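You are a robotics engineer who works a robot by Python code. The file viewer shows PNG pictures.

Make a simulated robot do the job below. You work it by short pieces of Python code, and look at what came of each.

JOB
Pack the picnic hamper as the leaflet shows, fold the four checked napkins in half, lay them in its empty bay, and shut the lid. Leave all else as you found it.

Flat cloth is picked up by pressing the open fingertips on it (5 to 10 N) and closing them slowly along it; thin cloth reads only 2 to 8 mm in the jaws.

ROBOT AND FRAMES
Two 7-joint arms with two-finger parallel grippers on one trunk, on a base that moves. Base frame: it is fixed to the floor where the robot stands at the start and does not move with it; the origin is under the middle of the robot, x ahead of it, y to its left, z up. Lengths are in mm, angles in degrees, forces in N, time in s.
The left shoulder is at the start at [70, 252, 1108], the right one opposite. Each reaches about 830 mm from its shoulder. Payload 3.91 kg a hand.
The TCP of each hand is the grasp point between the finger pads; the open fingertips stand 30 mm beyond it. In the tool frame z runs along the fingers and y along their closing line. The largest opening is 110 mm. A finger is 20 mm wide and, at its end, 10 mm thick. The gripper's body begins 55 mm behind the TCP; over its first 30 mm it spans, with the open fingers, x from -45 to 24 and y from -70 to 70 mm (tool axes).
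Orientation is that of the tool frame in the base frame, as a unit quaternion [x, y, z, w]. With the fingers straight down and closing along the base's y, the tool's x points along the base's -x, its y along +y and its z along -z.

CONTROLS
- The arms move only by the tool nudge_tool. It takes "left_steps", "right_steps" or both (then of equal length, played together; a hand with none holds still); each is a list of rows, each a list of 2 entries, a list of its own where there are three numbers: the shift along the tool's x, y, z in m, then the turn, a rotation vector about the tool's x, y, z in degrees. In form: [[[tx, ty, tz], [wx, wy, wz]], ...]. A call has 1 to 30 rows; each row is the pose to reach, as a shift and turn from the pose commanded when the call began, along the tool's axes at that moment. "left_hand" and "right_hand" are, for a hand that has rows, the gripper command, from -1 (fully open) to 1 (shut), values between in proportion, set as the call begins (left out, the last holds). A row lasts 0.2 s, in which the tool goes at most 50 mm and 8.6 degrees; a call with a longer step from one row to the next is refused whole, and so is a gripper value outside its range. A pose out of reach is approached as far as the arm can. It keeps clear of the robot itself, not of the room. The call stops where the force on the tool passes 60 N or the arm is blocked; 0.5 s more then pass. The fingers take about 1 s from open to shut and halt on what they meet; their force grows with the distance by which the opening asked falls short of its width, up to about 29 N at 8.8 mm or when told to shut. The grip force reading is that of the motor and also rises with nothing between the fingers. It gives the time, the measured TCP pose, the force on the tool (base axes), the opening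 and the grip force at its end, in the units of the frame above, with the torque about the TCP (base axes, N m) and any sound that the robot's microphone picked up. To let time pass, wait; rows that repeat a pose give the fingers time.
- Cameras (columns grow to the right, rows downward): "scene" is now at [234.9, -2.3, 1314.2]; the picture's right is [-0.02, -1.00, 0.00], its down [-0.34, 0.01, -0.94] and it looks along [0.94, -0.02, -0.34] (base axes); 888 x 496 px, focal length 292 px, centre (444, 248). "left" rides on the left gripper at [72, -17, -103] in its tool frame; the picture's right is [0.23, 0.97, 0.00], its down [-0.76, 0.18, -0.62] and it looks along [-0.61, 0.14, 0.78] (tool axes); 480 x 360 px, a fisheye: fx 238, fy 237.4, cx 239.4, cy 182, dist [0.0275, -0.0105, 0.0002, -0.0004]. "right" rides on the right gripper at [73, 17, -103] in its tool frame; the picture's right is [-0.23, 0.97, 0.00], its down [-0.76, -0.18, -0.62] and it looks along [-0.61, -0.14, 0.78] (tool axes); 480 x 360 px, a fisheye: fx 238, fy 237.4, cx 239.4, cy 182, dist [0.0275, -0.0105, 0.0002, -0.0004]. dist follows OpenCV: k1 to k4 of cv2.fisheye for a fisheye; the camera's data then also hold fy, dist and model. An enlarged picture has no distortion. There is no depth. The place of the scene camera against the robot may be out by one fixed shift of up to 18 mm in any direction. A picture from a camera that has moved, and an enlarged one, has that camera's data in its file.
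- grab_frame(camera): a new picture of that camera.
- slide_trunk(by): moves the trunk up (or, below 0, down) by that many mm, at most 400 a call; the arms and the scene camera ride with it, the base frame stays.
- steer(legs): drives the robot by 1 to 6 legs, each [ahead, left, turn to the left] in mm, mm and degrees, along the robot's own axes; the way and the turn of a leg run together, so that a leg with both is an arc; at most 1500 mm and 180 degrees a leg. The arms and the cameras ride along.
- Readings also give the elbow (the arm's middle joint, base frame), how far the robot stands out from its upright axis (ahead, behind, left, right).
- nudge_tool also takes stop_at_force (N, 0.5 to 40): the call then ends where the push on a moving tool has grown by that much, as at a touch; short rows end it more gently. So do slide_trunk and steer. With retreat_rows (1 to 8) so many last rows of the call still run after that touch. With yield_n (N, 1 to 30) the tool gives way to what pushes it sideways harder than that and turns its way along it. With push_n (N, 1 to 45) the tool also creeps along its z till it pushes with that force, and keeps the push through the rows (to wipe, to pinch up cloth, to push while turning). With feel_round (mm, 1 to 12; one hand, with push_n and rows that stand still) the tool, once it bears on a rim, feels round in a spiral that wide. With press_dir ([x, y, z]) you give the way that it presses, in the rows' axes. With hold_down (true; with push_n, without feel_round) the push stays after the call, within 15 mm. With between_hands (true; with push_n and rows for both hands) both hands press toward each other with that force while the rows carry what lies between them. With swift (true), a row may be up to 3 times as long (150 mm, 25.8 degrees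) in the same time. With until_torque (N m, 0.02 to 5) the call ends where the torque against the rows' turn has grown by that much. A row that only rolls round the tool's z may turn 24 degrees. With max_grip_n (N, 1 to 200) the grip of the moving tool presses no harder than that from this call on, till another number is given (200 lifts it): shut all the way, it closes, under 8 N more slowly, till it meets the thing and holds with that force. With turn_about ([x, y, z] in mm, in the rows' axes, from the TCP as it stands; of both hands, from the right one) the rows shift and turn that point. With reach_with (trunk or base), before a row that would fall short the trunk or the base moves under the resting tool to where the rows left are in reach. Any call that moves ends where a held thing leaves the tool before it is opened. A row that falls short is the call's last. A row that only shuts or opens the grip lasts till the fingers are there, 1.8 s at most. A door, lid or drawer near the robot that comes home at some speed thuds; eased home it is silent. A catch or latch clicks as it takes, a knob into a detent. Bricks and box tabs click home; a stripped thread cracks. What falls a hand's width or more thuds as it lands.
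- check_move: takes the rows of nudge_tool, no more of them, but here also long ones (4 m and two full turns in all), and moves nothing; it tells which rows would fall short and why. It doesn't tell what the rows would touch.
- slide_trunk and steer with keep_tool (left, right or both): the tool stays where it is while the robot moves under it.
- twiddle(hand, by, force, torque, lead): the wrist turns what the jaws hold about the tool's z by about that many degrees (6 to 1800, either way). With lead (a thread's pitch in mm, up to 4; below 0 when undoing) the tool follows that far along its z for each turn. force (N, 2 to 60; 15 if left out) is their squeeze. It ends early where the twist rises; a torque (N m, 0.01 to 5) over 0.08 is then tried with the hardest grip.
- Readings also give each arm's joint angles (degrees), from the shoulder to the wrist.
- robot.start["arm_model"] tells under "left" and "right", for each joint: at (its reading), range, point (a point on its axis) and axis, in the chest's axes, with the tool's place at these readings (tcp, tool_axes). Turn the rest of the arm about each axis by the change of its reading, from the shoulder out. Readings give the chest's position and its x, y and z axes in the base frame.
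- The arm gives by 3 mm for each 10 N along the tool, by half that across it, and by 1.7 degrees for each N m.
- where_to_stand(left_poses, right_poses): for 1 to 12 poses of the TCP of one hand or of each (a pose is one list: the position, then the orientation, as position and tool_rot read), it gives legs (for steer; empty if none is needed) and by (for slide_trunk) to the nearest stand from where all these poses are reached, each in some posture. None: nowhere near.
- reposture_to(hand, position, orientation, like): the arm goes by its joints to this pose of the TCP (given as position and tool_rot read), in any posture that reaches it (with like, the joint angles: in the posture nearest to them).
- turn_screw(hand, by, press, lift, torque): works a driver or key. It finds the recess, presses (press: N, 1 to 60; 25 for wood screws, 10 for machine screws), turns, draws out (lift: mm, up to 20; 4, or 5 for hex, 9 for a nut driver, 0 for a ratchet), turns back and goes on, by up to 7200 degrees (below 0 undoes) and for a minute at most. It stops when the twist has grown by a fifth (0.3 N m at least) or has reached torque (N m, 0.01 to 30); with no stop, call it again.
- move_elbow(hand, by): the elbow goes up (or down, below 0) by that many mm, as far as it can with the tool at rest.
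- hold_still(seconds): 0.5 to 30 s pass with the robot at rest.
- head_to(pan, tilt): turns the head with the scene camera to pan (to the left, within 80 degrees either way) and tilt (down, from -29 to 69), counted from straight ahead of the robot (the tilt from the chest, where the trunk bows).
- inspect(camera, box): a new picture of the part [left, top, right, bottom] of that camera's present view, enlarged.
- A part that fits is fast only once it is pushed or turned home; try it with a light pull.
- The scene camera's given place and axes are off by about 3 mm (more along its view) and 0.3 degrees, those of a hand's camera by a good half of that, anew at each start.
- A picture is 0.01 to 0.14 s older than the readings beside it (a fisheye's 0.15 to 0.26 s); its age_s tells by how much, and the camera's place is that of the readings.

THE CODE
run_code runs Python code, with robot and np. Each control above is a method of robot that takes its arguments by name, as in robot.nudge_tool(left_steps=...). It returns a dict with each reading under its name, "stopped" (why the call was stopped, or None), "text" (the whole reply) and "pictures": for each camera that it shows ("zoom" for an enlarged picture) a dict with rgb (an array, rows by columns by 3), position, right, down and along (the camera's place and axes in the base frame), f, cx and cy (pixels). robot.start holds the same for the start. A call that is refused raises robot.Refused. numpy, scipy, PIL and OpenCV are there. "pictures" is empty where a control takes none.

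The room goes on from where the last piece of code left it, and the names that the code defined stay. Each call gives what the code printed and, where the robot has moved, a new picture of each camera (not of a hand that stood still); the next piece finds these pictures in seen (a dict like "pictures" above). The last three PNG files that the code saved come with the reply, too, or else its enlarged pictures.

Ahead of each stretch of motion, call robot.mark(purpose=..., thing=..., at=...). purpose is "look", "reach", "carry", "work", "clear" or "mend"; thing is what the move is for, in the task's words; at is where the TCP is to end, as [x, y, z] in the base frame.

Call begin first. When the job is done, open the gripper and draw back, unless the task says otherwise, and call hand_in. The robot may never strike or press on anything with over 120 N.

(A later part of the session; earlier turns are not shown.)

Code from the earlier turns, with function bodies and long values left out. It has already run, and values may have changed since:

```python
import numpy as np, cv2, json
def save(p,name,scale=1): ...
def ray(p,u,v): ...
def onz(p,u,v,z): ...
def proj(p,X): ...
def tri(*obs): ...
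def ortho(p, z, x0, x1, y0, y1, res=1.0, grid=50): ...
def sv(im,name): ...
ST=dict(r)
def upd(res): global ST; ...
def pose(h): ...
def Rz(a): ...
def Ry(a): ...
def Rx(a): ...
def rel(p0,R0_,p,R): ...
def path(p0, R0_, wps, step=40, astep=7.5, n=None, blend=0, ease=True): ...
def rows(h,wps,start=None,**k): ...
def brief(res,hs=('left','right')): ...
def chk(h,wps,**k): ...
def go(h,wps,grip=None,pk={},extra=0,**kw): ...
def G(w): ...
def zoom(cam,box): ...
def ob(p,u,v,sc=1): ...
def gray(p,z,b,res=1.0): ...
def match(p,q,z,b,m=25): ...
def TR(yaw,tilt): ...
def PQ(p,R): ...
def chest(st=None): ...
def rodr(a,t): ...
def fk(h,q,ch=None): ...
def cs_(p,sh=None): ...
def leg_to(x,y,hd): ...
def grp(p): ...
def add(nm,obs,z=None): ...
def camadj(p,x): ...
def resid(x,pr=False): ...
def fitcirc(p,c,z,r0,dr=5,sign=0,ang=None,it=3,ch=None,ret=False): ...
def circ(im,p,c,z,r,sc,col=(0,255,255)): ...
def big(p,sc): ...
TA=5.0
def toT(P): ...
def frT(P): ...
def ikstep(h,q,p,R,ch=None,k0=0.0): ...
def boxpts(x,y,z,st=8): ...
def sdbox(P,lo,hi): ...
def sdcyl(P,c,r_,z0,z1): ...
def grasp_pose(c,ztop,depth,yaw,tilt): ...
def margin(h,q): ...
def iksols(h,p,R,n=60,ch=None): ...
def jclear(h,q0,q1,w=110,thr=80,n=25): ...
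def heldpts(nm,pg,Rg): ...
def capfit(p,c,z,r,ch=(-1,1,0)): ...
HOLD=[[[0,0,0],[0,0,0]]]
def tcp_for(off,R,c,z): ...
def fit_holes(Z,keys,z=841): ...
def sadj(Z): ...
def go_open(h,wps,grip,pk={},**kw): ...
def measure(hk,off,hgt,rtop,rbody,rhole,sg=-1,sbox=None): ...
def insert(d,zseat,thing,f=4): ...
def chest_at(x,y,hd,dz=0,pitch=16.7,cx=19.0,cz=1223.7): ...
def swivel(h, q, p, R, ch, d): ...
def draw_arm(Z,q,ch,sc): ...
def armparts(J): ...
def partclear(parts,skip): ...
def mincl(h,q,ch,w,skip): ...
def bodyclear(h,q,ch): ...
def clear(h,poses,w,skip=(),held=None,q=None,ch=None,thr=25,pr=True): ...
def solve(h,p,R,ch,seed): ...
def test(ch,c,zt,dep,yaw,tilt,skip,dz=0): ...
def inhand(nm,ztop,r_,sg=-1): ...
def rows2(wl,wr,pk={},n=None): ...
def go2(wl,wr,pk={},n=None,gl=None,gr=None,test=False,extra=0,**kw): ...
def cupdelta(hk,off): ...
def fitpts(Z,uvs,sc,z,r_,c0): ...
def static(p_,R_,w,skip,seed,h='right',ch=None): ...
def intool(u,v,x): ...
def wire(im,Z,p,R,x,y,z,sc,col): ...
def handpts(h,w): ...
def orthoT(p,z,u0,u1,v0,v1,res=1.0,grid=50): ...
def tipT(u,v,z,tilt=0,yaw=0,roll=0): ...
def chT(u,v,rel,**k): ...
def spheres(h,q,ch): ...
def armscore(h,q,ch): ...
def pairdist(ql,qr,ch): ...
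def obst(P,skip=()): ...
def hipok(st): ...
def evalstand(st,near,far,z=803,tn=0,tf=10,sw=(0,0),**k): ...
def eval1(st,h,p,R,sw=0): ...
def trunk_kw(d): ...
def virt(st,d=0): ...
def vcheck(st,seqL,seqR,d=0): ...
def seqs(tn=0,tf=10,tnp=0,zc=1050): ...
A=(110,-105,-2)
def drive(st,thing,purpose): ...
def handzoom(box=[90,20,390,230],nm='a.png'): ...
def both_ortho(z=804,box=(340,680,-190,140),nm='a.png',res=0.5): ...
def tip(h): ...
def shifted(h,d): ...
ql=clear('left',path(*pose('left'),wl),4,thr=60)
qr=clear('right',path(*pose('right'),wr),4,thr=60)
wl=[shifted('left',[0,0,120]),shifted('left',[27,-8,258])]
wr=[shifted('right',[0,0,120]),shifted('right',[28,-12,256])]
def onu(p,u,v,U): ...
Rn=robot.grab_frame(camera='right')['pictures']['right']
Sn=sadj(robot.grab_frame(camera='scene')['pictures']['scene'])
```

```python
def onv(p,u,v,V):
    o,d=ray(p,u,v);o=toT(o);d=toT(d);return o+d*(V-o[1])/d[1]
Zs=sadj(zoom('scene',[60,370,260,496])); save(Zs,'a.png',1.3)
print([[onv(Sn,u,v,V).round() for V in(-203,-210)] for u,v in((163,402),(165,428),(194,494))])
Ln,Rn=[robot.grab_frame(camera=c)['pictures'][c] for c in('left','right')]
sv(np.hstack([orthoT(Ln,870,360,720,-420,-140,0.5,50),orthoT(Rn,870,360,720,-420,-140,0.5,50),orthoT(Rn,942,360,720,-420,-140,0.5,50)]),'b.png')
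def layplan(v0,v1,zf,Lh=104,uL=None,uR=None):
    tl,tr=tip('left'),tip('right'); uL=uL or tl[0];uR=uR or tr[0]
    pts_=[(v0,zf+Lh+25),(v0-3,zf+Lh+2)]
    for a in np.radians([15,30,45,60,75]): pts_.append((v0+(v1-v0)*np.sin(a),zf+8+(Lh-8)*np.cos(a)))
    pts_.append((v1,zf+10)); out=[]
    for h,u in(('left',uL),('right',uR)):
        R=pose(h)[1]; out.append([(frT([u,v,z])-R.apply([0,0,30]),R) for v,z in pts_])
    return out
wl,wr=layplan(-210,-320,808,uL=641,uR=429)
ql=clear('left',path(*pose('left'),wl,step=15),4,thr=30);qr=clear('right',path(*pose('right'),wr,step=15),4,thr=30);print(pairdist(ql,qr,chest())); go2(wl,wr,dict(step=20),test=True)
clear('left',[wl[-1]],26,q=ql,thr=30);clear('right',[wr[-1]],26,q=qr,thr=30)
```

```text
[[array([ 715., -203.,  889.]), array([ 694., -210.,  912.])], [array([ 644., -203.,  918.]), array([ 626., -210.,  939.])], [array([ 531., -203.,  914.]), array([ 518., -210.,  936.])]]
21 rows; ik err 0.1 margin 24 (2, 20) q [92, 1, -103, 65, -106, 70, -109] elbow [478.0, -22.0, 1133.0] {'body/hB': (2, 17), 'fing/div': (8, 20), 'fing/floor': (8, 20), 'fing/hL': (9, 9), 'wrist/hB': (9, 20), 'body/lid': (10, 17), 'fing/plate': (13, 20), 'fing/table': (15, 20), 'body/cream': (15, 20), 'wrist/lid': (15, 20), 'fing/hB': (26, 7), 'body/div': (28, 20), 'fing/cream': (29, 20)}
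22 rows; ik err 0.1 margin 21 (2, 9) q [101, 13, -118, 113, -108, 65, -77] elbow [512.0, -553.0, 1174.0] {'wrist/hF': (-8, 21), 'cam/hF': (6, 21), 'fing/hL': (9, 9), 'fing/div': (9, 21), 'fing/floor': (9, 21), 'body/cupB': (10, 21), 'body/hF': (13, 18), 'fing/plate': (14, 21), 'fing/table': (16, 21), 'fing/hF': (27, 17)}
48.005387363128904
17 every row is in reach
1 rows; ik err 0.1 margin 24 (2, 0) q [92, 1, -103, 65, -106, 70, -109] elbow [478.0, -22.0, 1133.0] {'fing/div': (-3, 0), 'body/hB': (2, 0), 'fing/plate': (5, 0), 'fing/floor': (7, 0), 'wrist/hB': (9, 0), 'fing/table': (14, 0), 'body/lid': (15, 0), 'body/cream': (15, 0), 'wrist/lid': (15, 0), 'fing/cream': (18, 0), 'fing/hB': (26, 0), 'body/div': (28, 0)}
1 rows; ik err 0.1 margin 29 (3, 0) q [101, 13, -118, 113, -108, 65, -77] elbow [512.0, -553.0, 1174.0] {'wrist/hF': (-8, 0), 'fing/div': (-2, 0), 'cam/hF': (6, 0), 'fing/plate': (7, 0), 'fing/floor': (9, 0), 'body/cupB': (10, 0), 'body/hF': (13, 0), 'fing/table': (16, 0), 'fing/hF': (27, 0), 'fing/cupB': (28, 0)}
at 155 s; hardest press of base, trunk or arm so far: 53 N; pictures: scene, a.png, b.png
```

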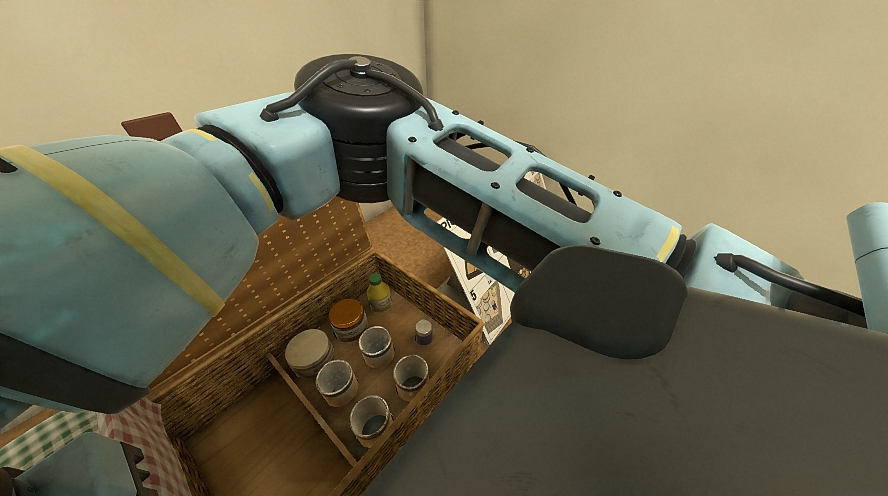

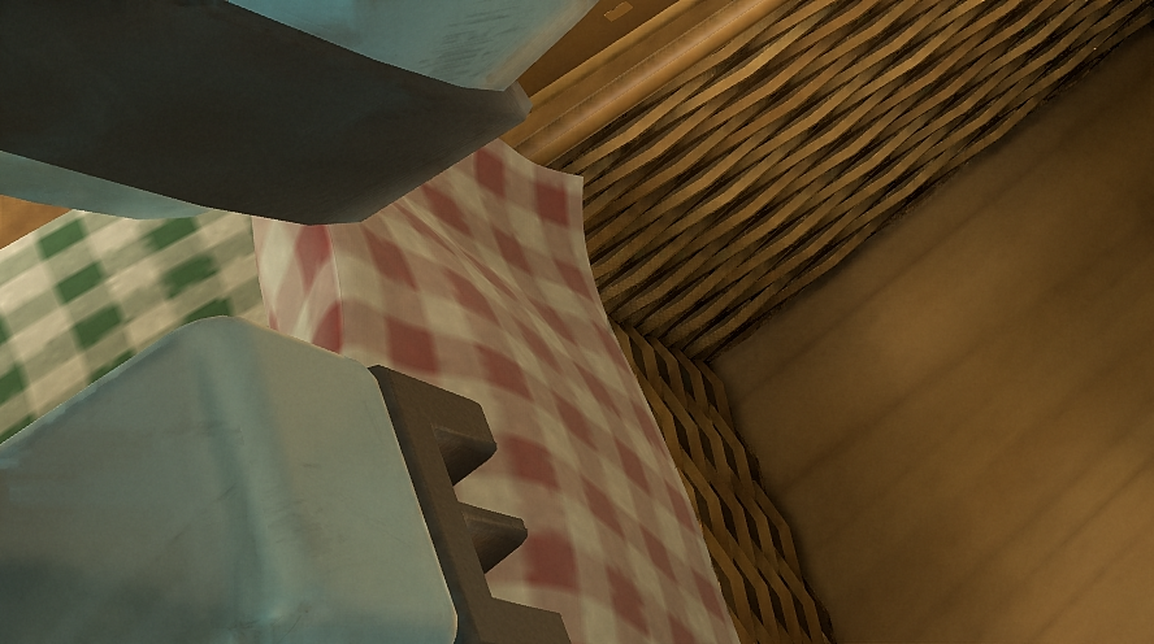

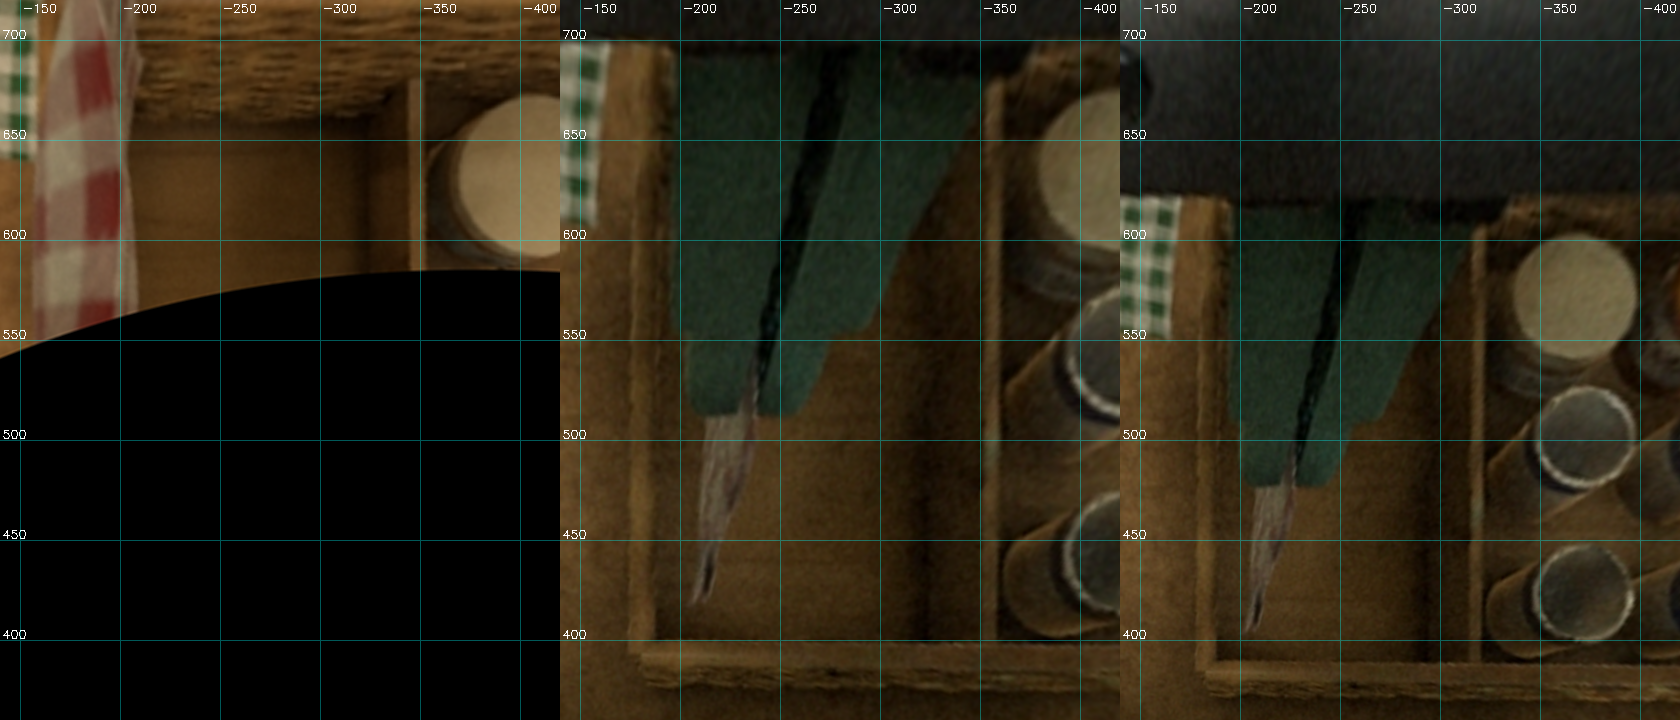

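```python
def layplan(v0,v1,zf,Lh=110,uL=None,uR=None,zend=16):
    tl,tr=tip('left'),tip('right'); uL=uL or tl[0];uR=uR or tr[0]; D=v1-v0
    pts_=[(v0,zf+Lh+18),(v0+0.06*D,zf+Lh+1),(v0+0.22*D,zf+0.945*Lh),(v0+0.45*D,zf+0.83*Lh),(v0+0.68*D,zf+0.65*Lh),(v0+0.87*D,zf+0.42*Lh),(v1,zf+zend)]; out=[]
    for h,u in(('left',uL),('right',uR)):
        R=pose(h)[1]; out.append([(frT([u,v,z])-R.apply([0,0,30]),R) for v,z in pts_])
    return out
def layrows(wl,wr,step1=30,step2=14):
    out=[]
    n1=len(path(*pose('right'),wr[:1],step=step1,ease=False)); n2=len(path(*wr[0],wr[1:],step=step2,ease=False))
    for h,w in(('left',wl),('right',wr)):
        p0,R0_=pose(h); ps=path(p0,R0_,w[:1],n=n1,ease=False)+path(*w[0],w[1:],n=n2,ease=False); out.append([rel(p0,R0_,*x) for x in ps])
    return out
wl,wr=layplan(-208,-316,808,uL=641,uR=429)
a,b=layrows(wl,wr); print(len(a),robot.check_move(left_steps=a,right_steps=b)['text'])
robot.mark(purpose="carry",thing="folded red napkin, lay it in the bay",at=list(wr[-1][0]))
res=upd(robot.nudge_tool(left_steps=a,right_steps=b)); brief(res); print(tip('left'),tip('right')); handzoom([60,0,420,230])
```

```text
17 every row is in reach
t=158.7 stopped=None
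 left p=[662.3, -259.2, 854.0] q=[-0.043, 0.996, 0.009, 0.072] F=[-0.1, -0.3, -0.3] T=[0.03, -0.01, 0.02] open=2.2 gf=17.3
   j=[92.5, 2.4, -102.0, 66.4, -106.5, 71.0, -108.7] elbow=[478.8, -14.1, 1134.9]
 right p=[454.7, -277.9, 854.2] q=[-0.04, 0.999, -0.001, 0.004] F=[0.5, 0.2, -0.2] T=[-0.02, 0.06, 0.0] open=2.2 gf=16.5
   j=[101.1, 12.9, -117.4, 113.1, -107.6, 66.4, -76.3] elbow=[512.0, -550.0, 1175.9] 
   left joints allow a turn about the tool's z of: [60.0, -300.0] | right joints allow a turn about the tool's z of: [280.0, -100.0] | hardest press of base, trunk or arm so far: 53 N
[ 641.51902827 -315.58874778  824.31617507] [ 428.98608991 -316.54350413  824.20102039]
at 159 s; hardest press of base, trunk or arm so far: 53 N; pictures: scene, right, left, a.png
```

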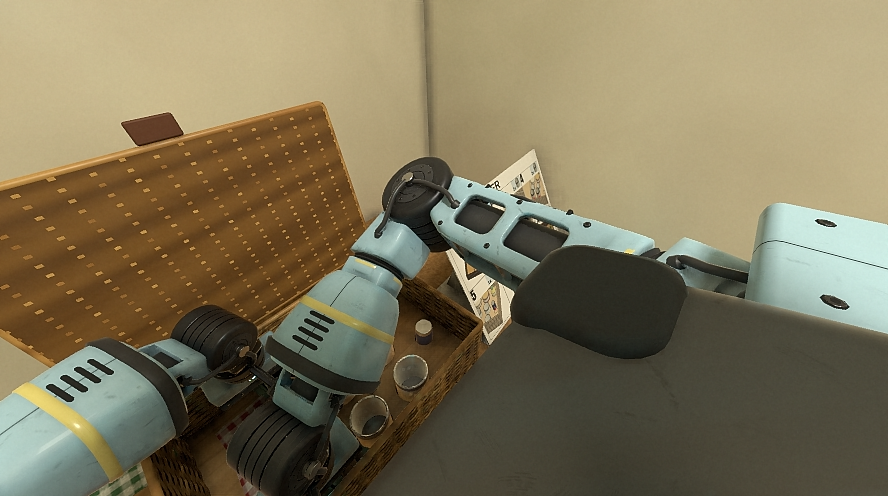

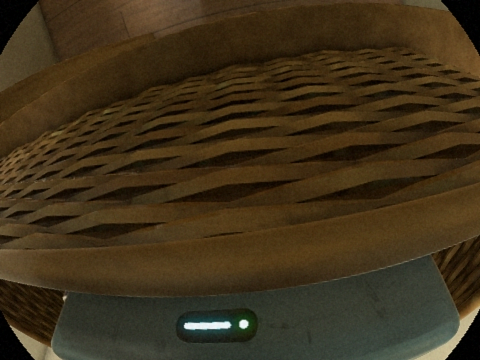

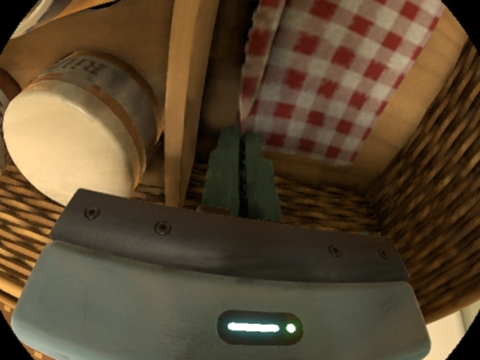

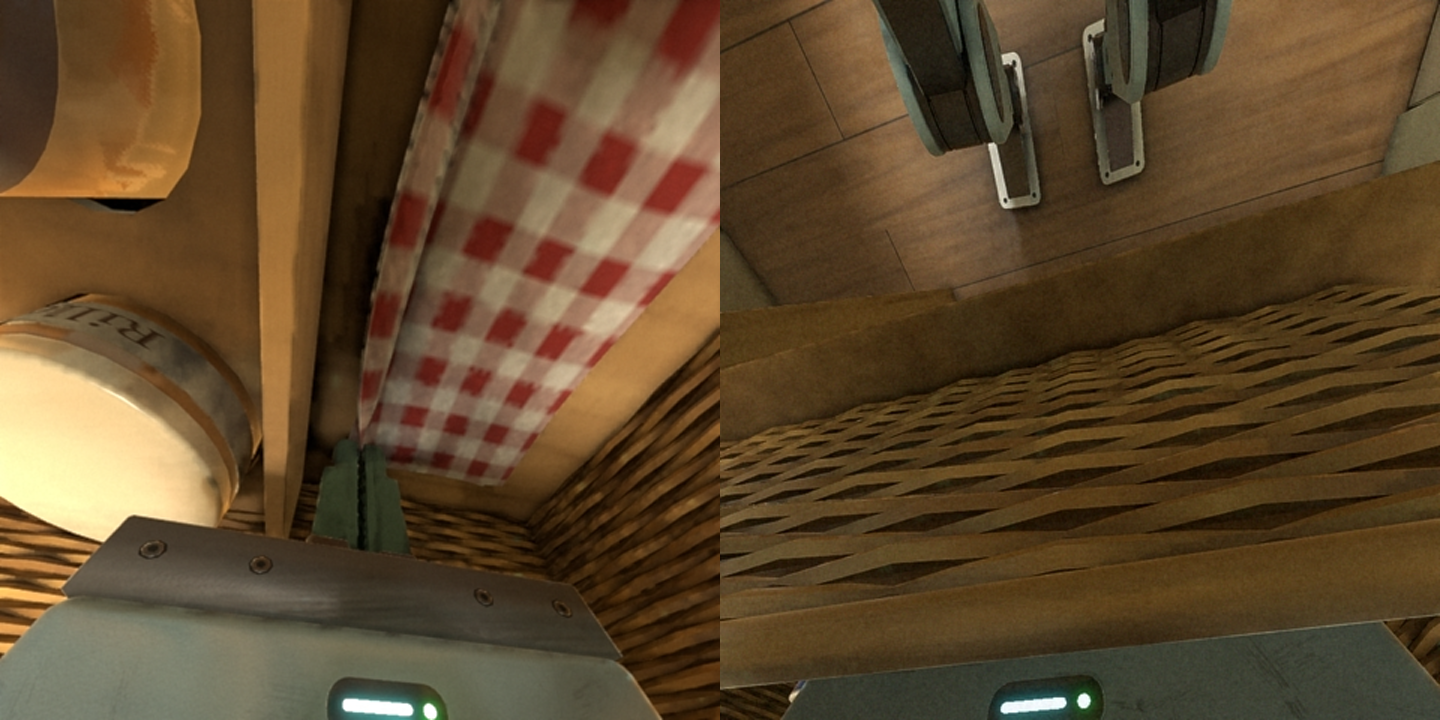

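```python
Ln=robot.grab_frame(camera='left')['pictures']['left']
sv(np.hstack([orthoT(Ln,810,480,720,-380,-150,0.4,25),orthoT(Ln,870,480,720,-380,-150,0.4,25)]),'b.png')
wl=[shifted('left',[0,0,50]),shifted('left',[-6,22,150])];wr=[shifted('right',[0,0,50]),shifted('right',[2,22,150])]
a,b=rows2(wl,wr,dict(step=28,blend=15))
robot.mark(purpose="clear",thing="red napkin",at=list(wr[-1][0]))
res=upd(robot.nudge_tool(left_steps=HOLD*3+a,right_steps=HOLD*3+b,left_hand=G(18),right_hand=G(18))); brief(res)
both_ortho(811,(360,720,-400,-140),'a.png',0.45)
```

```text
t=161.5 stopped=None
 left p=[654.6, -238.4, 1003.8] q=[-0.043, 0.996, 0.011, 0.071] F=[0.3, -0.1, -0.3] T=[0.0, 0.03, -0.01] open=18.2 gf=0.2
   j=[106.0, 10.0, -94.6, 81.3, -97.7, 83.9, -105.9] elbow=[486.7, 30.0, 1216.0]
 right p=[455.0, -256.4, 1004.3] q=[-0.042, 0.999, 0.0, 0.004] F=[0.0, 0.1, -0.6] T=[-0.02, 0.0, -0.01] open=18.2 gf=0.1
   j=[115.6, 13.4, -103.1, 118.8, -87.8, 76.2, -77.7] elbow=[512.1, -551.1, 1267.0] 
   left joints allow a turn about the tool's z of: [60.0, -280.0] | right joints allow a turn about the tool's z of: [250.0, -90.0] | hardest press of base, trunk or arm so far: 53 N
at 162 s; hardest press of base, trunk or arm so far: 53 N; pictures: scene, right, left, b.png, a.png
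```

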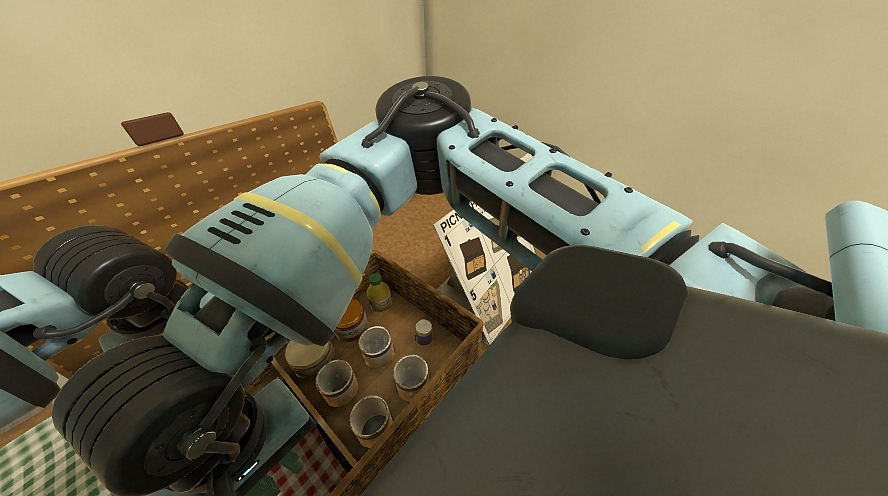

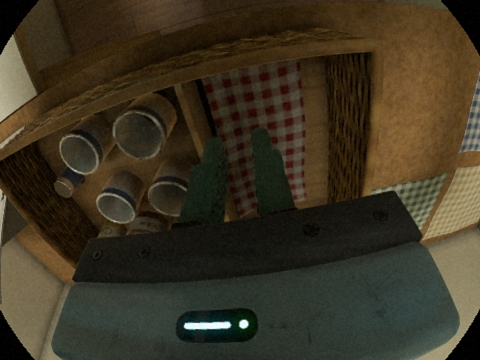

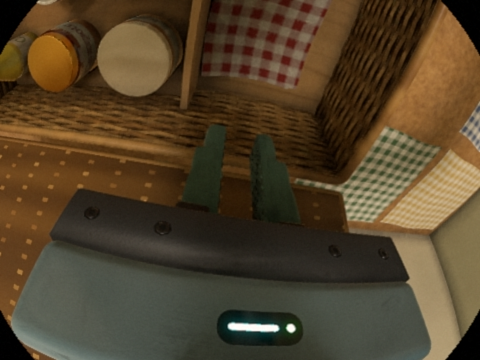

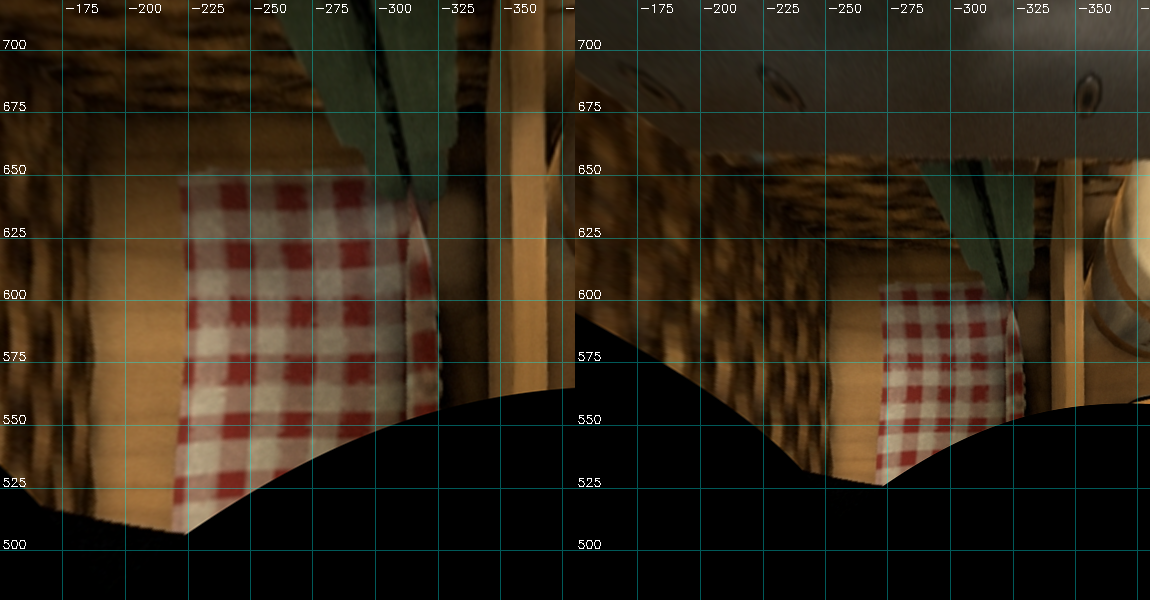

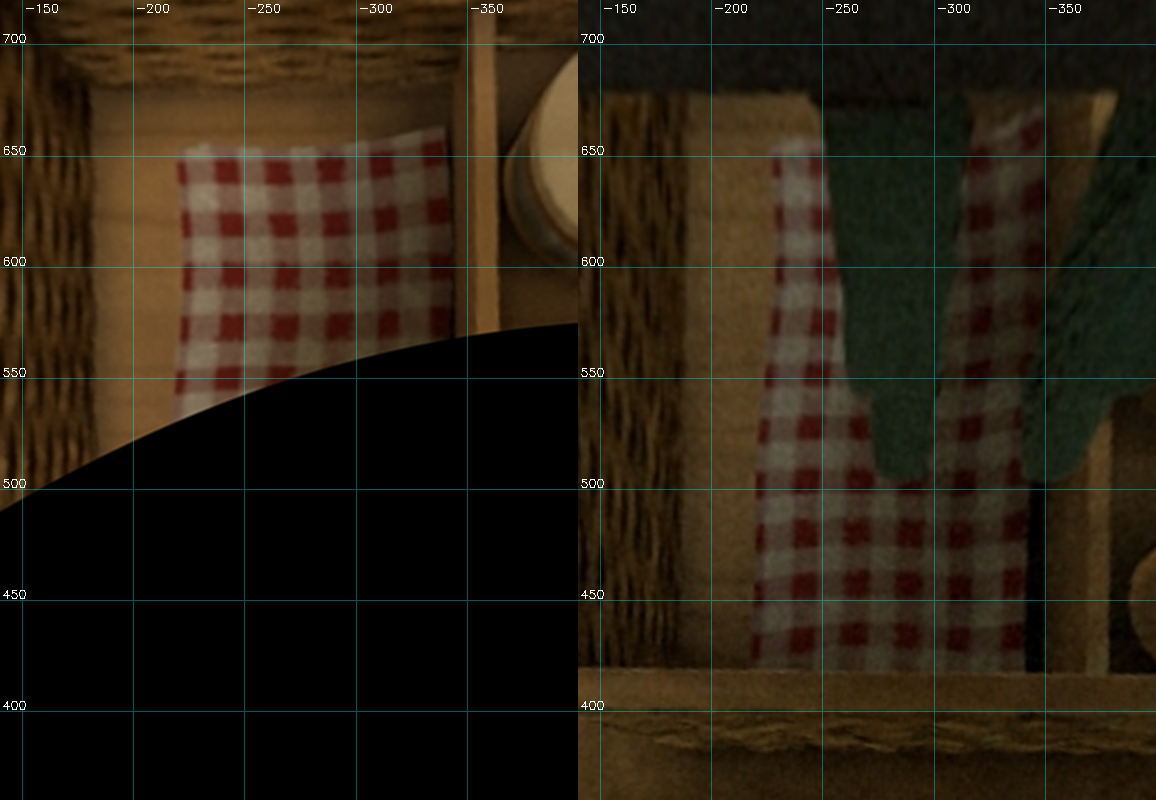

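```python
def lt(u,v,z,tilt=0,yaw=0,roll=0.8): return tipT(u,v,z,tilt,yaw,roll)
wl=[lt(600,-150,985,6),lt(510,150,880,3),lt(500,178,811,3)]
q=clear('left',path(*pose('left'),wl,blend=30),70,thr=60); chk('left',wl,blend=30)
q=clear('left',path(*wl[-1],[lt(503,-94,804,3)],step=20),70,q=q,thr=60); print(pairdist(q,np.array(ST['right_joint angles']),chest()))
for v in (178,40,-94):
    q,e=solve('left',*lt(503,v,804,3),None,q); print(v,pairdist(q,np.array(ST['right_joint angles']),chest()))
```

```text
15 rows; ik err 0.2 margin 25 (7, 14) q [92, 79, -107, 106, -105, 58, -147] elbow [223.0, 310.0, 1189.0] {'fing/table': (8, 14), 'elbow/walls': (24, 12), 'fing/hL': (29, 4), 'upper/walls': (33, 12), 'fore2/walls': (36, 14), 'body/lid': (46, 0), 'fing/hB': (49, 0), 'fing/lid': (49, 0)}
15 rows: every row is in reach
15 rows; ik err 0.2 margin 28 (7, 0) q [89, 45, -105, 115, -117, 71, -101] elbow [386.0, 211.0, 1135.0] {'fing/table': (1, 14), 'body/hL': (23, 14), 'elbow/walls': (27, 0), 'fing/hL': (28, 14), 'wrist/hL': (30, 14), 'upper/walls': (36, 0), 'fore2/walls': (39, 0), 'fing/floor': (41, 14), 'cam/hL': (42, 14), 'cam/hF': (43, 14)}
107.06884463829164
178 246.8634704877627
40 234.4281221912987
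-94 107.09691696453484
at 162 s; hardest press of base, trunk or arm so far: 53 N; pictures: scene
```

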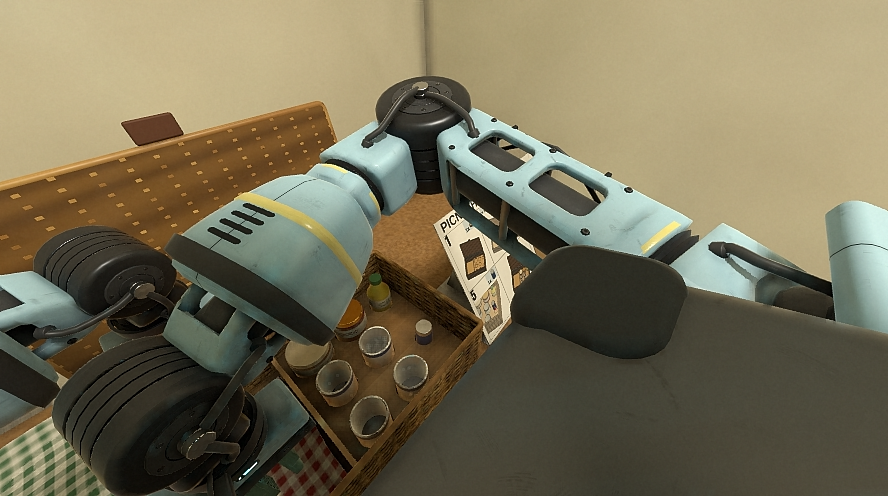

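```python
wl=[lt(600,-170,990,6),lt(545,60,930,3),lt(512,168,850,2),lt(510,172,811,2)]
q=clear('left',path(*pose('left'),wl,blend=25),60,thr=50)
robot.mark(purpose="reach",thing="blue napkin, to slide it clear of the wall",at=list(wl[-1][0]))
go('left',wl,grip=G(60),pk=dict(blend=25,step=42)); print(tip('left'),toT(ST['left_elbow']))
Ln=robot.grab_frame(camera='left')['pictures']['left']; sv(orthoT(Ln,803,340,680,40,400,0.6,50),'a.png')
```

```text
15 rows; ik err 0.2 margin 25 (7, 13) q [91, 77, -107, 104, -104, 60, -147] elbow [236.0, 307.0, 1186.0] {'fing/table': (8, 14), 'elbow/walls': (28, 12), 'fing/hL': (33, 4), 'upper/walls': (37, 12), 'fore2/walls': (39, 13), 'body/lid': (47, 0)}
t=165.0 stopped=None
 left p=[491.1, 215.6, 839.9] q=[-0.044, 0.999, 0.004, 0.018] F=[-0.3, -0.3, 0.2] T=[0.04, -0.02, 0.0] open=60.3 gf=0.0
   j=[89.7, 77.4, -104.5, 103.6, -103.6, 59.6, -147.4] elbow=[234.1, 307.1, 1183.1] 
   left joints allow a turn about the tool's z of: [20.0, -320.0] | hardest press of base, trunk or arm so far: 53 N
[509.11102538 172.17041128 809.92039435] [ 259.97470742  285.52823241 1183.1       ]
at 165 s; hardest press of base, trunk or arm so far: 53 N; pictures: scene, left, a.png
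```

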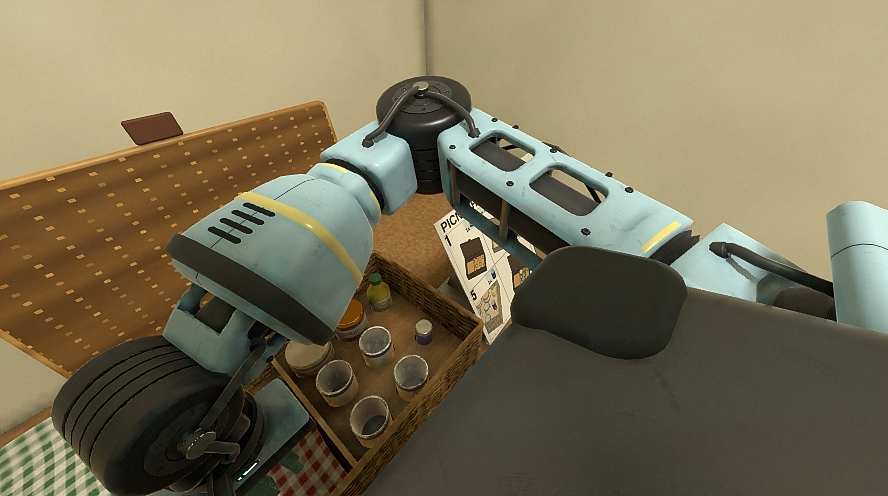

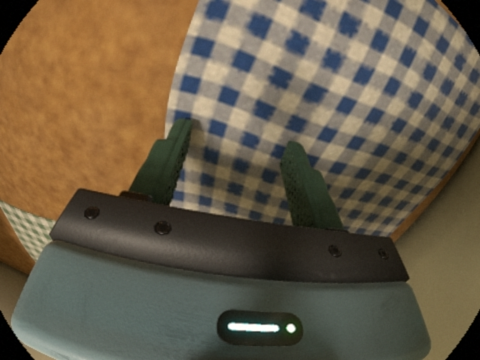

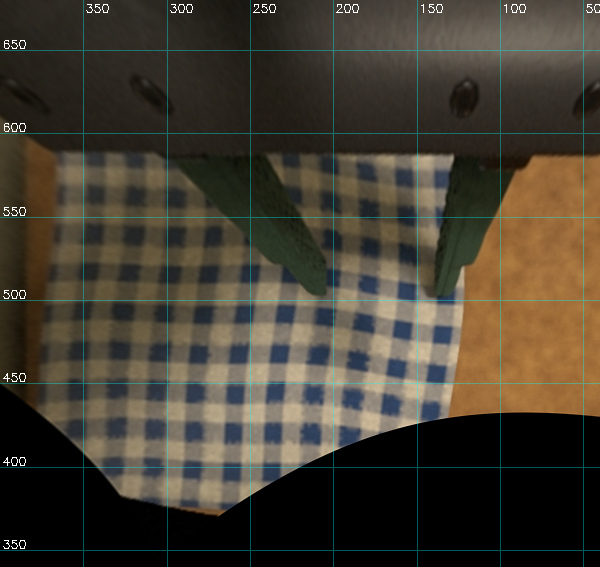

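```python
def slide(d,thing,f=5,step=20):
    p,R=pose('left'); rw=HOLD*4+rows('left',[(p+frT([d[0],d[1],0]),R)],step=step)
    robot.mark(purpose="work",thing=thing,at=list(p+frT([d[0],d[1],-6])))
    res=upd(robot.nudge_tool(left_steps=rw,push_n=f)); brief(res,('left',)); print(tip('left')); return res
res=slide((5,-266),"blue napkin, slide it to the free place")
both_ortho(803,(340,680,-190,180),'a.png',0.55)
```

```text
t=169.3 stopped=None
 left p=[520.1, -49.7, 830.9] q=[-0.045, 0.999, 0.006, 0.019] F=[0.0, 1.0, 4.2] T=[-0.09, 0.04, -0.01] open=60.1 gf=0.1
   j=[84.9, 44.6, -99.6, 111.5, -116.6, 73.4, -105.4] elbow=[383.0, 208.9, 1120.2] 
   left joints allow a turn about the tool's z of: [70.0, -320.0] | hardest press of base, trunk or arm so far: 53 N
[514.94293776 -94.52918004 800.92380993]
at 169 s; hardest press of base, trunk or arm so far: 53 N; pictures: scene, left, a.png
```

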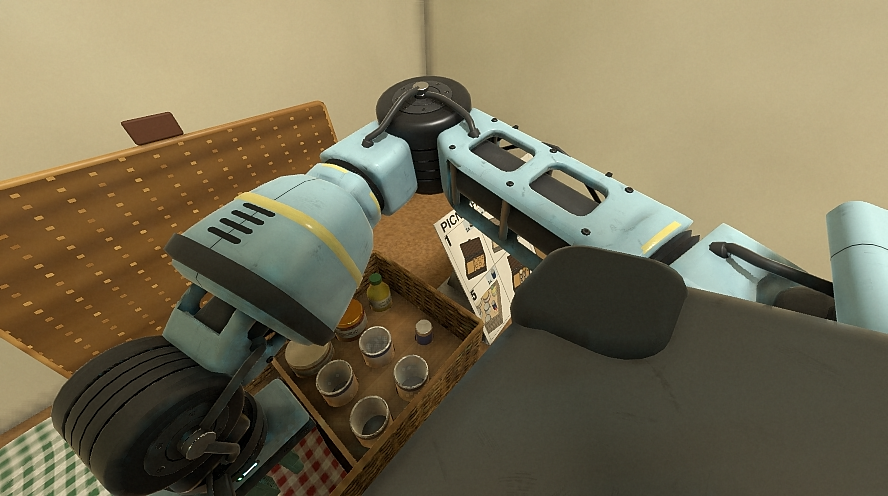

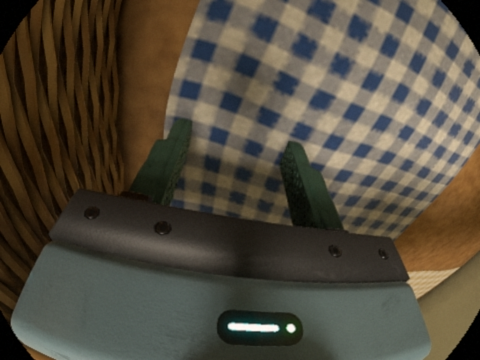

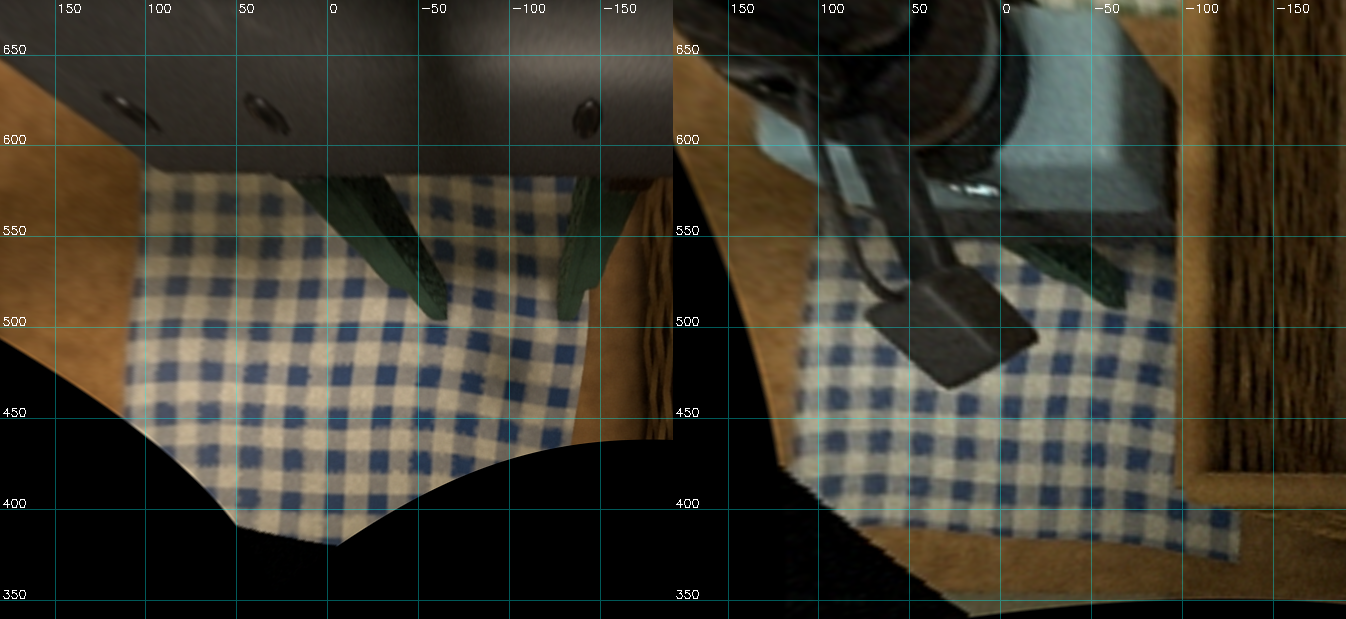

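```python
def ready(thing):
    wl=[shifted('left',[0,3,30]),lt(600,-30,930,8)]; wr=[tipT(408,-195,980,0)]
    ql=clear('left',path(*pose('left'),wl,blend=15),60,thr=30); qr=clear('right',path(*pose('right'),wr),46,thr=30); print(pairdist(ql,qr,chest()))
    if not go2(wl,wr,dict(blend=15),test=True): return
    robot.mark(purpose="reach",thing=thing+", both ends of its midline",at=list(wl[-1][0]))
    a,b=rows2(wl,wr,dict(blend=15,step=35))
    res=upd(robot.nudge_tool(left_steps=a,right_steps=b,right_hand=G(46))); brief(res)
    c=frT([A[0],A[1],0]); lg=leg_to(c[0],c[1],A[2]+TA)
    robot.mark(purpose="reach",thing=thing+", both ends of its midline",at=list(tipT(408,-20,980,0)[0]))
    res=upd(robot.steer(legs=[lg],keep_tool='left')); brief(res); x,y,h0=ST['robot x, y, heading']; print('stand',toT([x,y,0]).round(1),h0-TA,tip('left'),tip('right'),toT(ST['left_elbow']))
    both_ortho(803,(340,680,-190,160),'a.png',0.5)
ready("blue napkin")
```

```text
6 rows; ik err 0.2 margin 30 (4, 1) q [98, 53, -92, 109, -105, 80, -121] elbow [364.0, 243.0, 1187.0] {'fing/table': (18, 0), 'body/hL': (25, 0)}
4 rows; ik err 0.2 margin 19 (2, 3) q [115, -4, -100, 106, -85, 78, -73] elbow [506.0, -449.0, 1263.0] {}
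83.19584851757784
6 every row is in reach
t=171.0 stopped=None
 left p=[597.2, 21.5, 957.4] q=[-0.043, 0.997, 0.01, 0.066] F=[0.2, -0.2, -0.3] T=[0.03, 0.02, -0.02] open=60.3 gf=0.0
   j=[97.7, 52.8, -91.5, 108.4, -104.7, 80.3, -121.1] elbow=[364.9, 241.9, 1184.1]
 right p=[423.6, -158.9, 1009.9] q=[-0.045, 0.999, 0.0, -0.001] F=[0.0, 0.1, -0.3] T=[-0.01, 0.0, -0.01] open=46.1 gf=0.1
   j=[115.1, -4.0, -100.0, 105.9, -84.4, 77.5, -73.5] elbow=[507.1, -448.7, 1263.0] 
   left joints allow a turn about the tool's z of: [50.0, -300.0] | right joints allow a turn about the tool's z of: [250.0, -90.0] | hardest press of base, trunk or arm so far: 53 N
t=175.1 stopped=None
 left p=[597.7, 20.7, 957.6] q=[-0.043, 0.997, 0.009, 0.066] F=[0.1, -0.1, 0.0] T=[0.01, 0.01, 0.0] open=60.3 gf=0.1
   j=[97.5, 25.6, -91.6, 99.5, -106.3, 84.9, -103.2] elbow=[446.1, 296.2, 1172.1]
 right p=[411.1, 20.6, 1009.6] q=[-0.045, 0.999, 0.0, -0.001] F=[0.2, 0.3, -0.9] T=[-0.03, 0.03, -0.01] open=46.1 gf=0.0
   j=[114.8, -4.0, -100.2, 105.8, -84.5, 77.3, -73.6] elbow=[494.0, -270.0, 1264.0] 
   hardest press of base, trunk or arm so far: 53 N
stand [113.6 -98.8   0. ] -2.0 [601.20025197 -31.10797874 927.86614149] [411.27110307 -15.30558074 979.60006   ] [ 470.21798582  256.19269274 1172.1       ]
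at 175 s; hardest press of base, trunk or arm so far: 53 N; pictures: scene, right, left, a.png
```

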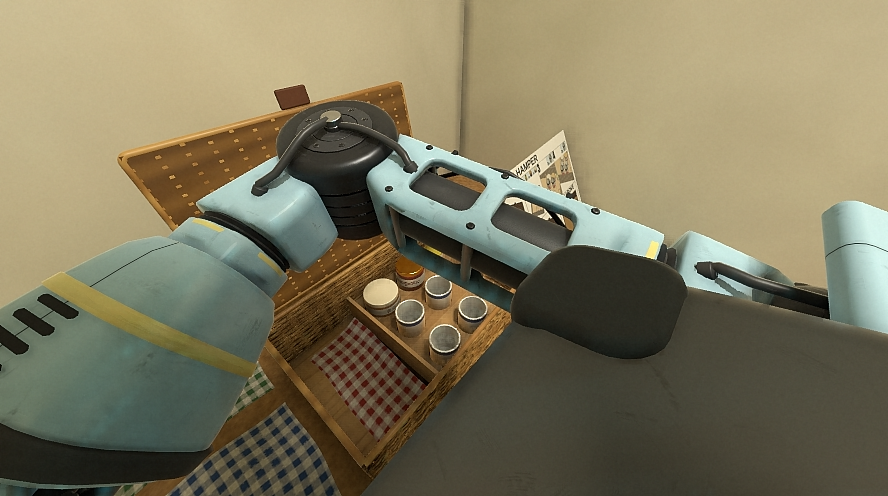

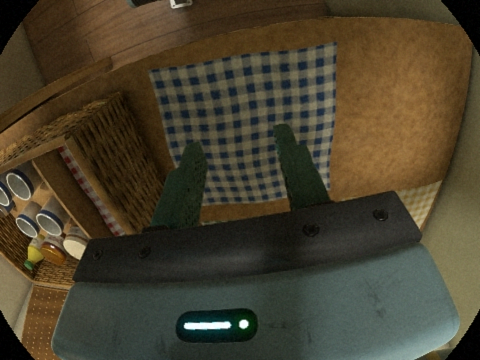

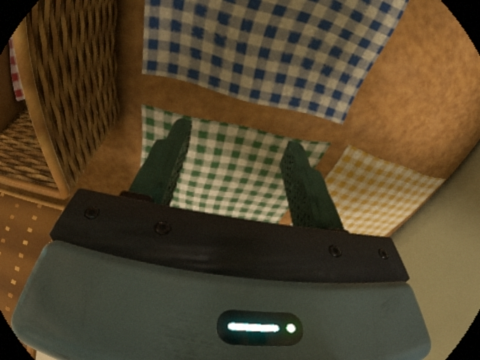

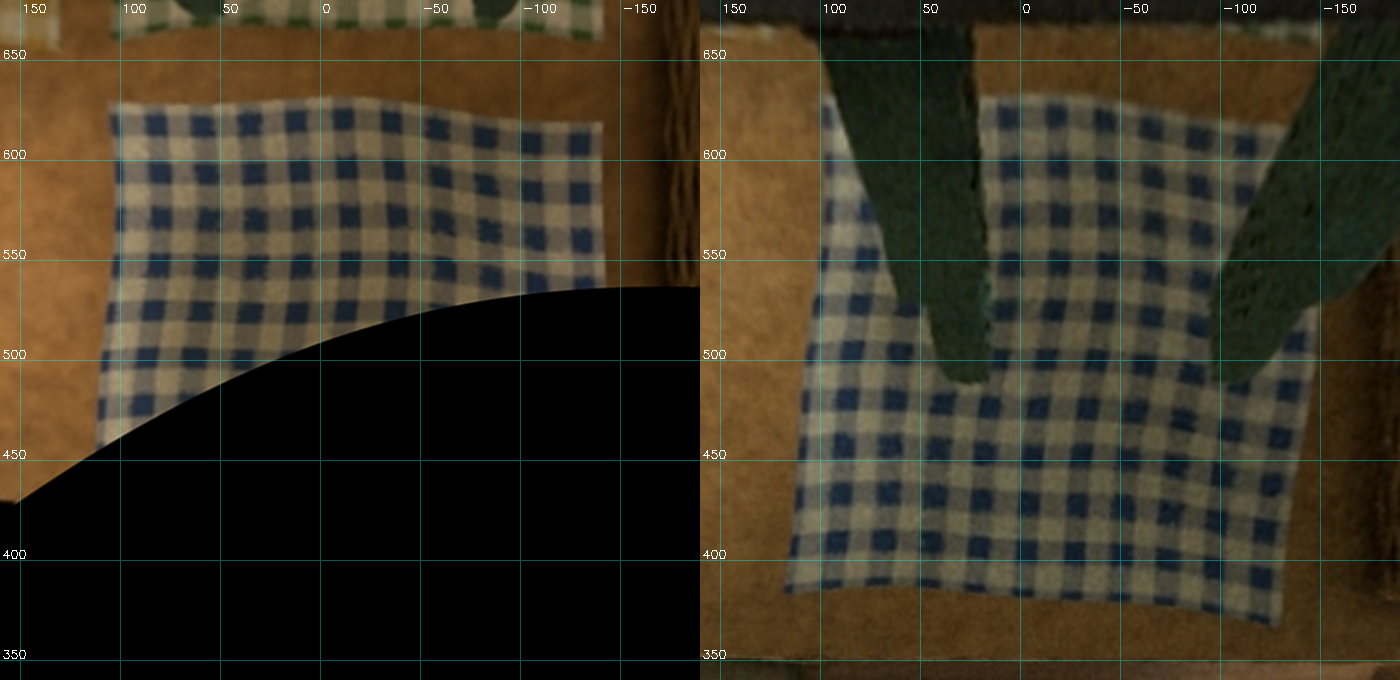

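```python
def press(PL,PR,yaw,thing):
    wl=[lt(*PL,810,8,yaw,0.8)];wr=[tipT(*PR,811,0,yaw)]
    ql=clear('left',path(*pose('left'),wl),46,thr=40);qr=clear('right',path(*pose('right'),wr),46,thr=40);print(pairdist(ql,qr,chest()))
    if not go2(wl,wr,test=True): return False
    robot.mark(purpose="reach",thing=thing+", both ends of its midline",at=list(wr[0][0]))
    go2(wl,wr,dict(step=42),gl=G(46))
    res=upd(robot.nudge_tool(left_steps=HOLD*5,right_steps=HOLD*5,push_n=7)); brief(res); print(tip('left'),tip('right'))
    both_ortho(803,(340,680,-190,160),'a.png',0.5); return True
press((611,-18.5),(402.5,-8),-2.5,"blue napkin")
```

```text
4 rows; ik err 0.2 margin 32 (6, 0) q [88, 24, -98, 90, -116, 73, -109] elbow [435.0, 289.0, 1115.0] {'fing/table': (6, 3)}
6 rows; ik err 0.2 margin 13 (2, 5) q [99, -10, -117, 96, -101, 65, -69] elbow [484.0, -239.0, 1164.0] {'fing/table': (9, 5)}
44.24806976977513
6 every row is in reach
t=176.7 stopped=None
 left p=[606.1, 33.9, 839.4] q=[-0.02, 0.997, 0.007, 0.069] F=[-0.4, -0.2, -0.4] T=[0.01, -0.05, 0.0] open=46.3 gf=0.0
   j=[87.5, 24.3, -97.5, 90.0, -115.7, 73.1, -109.3] elbow=[435.0, 287.9, 1115.0]
 right p=[401.6, 27.1, 840.9] q=[-0.024, 1.0, 0.0, 0.001] F=[0.2, -0.3, -0.3] T=[0.04, 0.03, 0.0] open=46.1 gf=0.1
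   j=[98.2, -9.9, -116.7, 95.9, -101.5, 66.0, -69.5] elbow=[482.9, -239.9, 1162.0] 
   left joints allow a turn about the tool's z of: [70.0, -310.0] | right joints allow a turn about the tool's z of: [280.0, -100.0] | hardest press of base, trunk or arm so far: 53 N
t=177.8 stopped=None
 left p=[608.0, 33.9, 831.6] q=[-0.02, 0.997, 0.007, 0.07] F=[-1.8, 1.5, 9.5] T=[-0.04, 0.09, -0.03] open=46.3 gf=0.0
   j=[86.7, 23.9, -97.8, 88.5, -116.1, 72.0, -110.0] elbow=[434.1, 286.2, 1110.9]
 right p=[402.4, 27.0, 834.0] q=[-0.024, 1.0, 0.001, 0.002] F=[1.6, -1.7, 7.6] T=[0.06, 0.07, -0.02] open=46.1 gf=0.2
   j=[97.4, -10.0, -117.4, 95.0, -102.2, 65.4, -69.9] elbow=[481.8, -239.9, 1157.0] 
   left joints allow a turn about the tool's z of: [70.0, -310.0] | right joints allow a turn about the tool's z of: [280.0, -100.0] | hardest press of base, trunk or arm so far: 53 N
[612.85057301 -19.0830005  801.89713076] [403.345469    -8.12193687 804.00029983]
at 178 s; hardest press of base, trunk or arm so far: 53 N; pictures: scene, right, left, a.png
```

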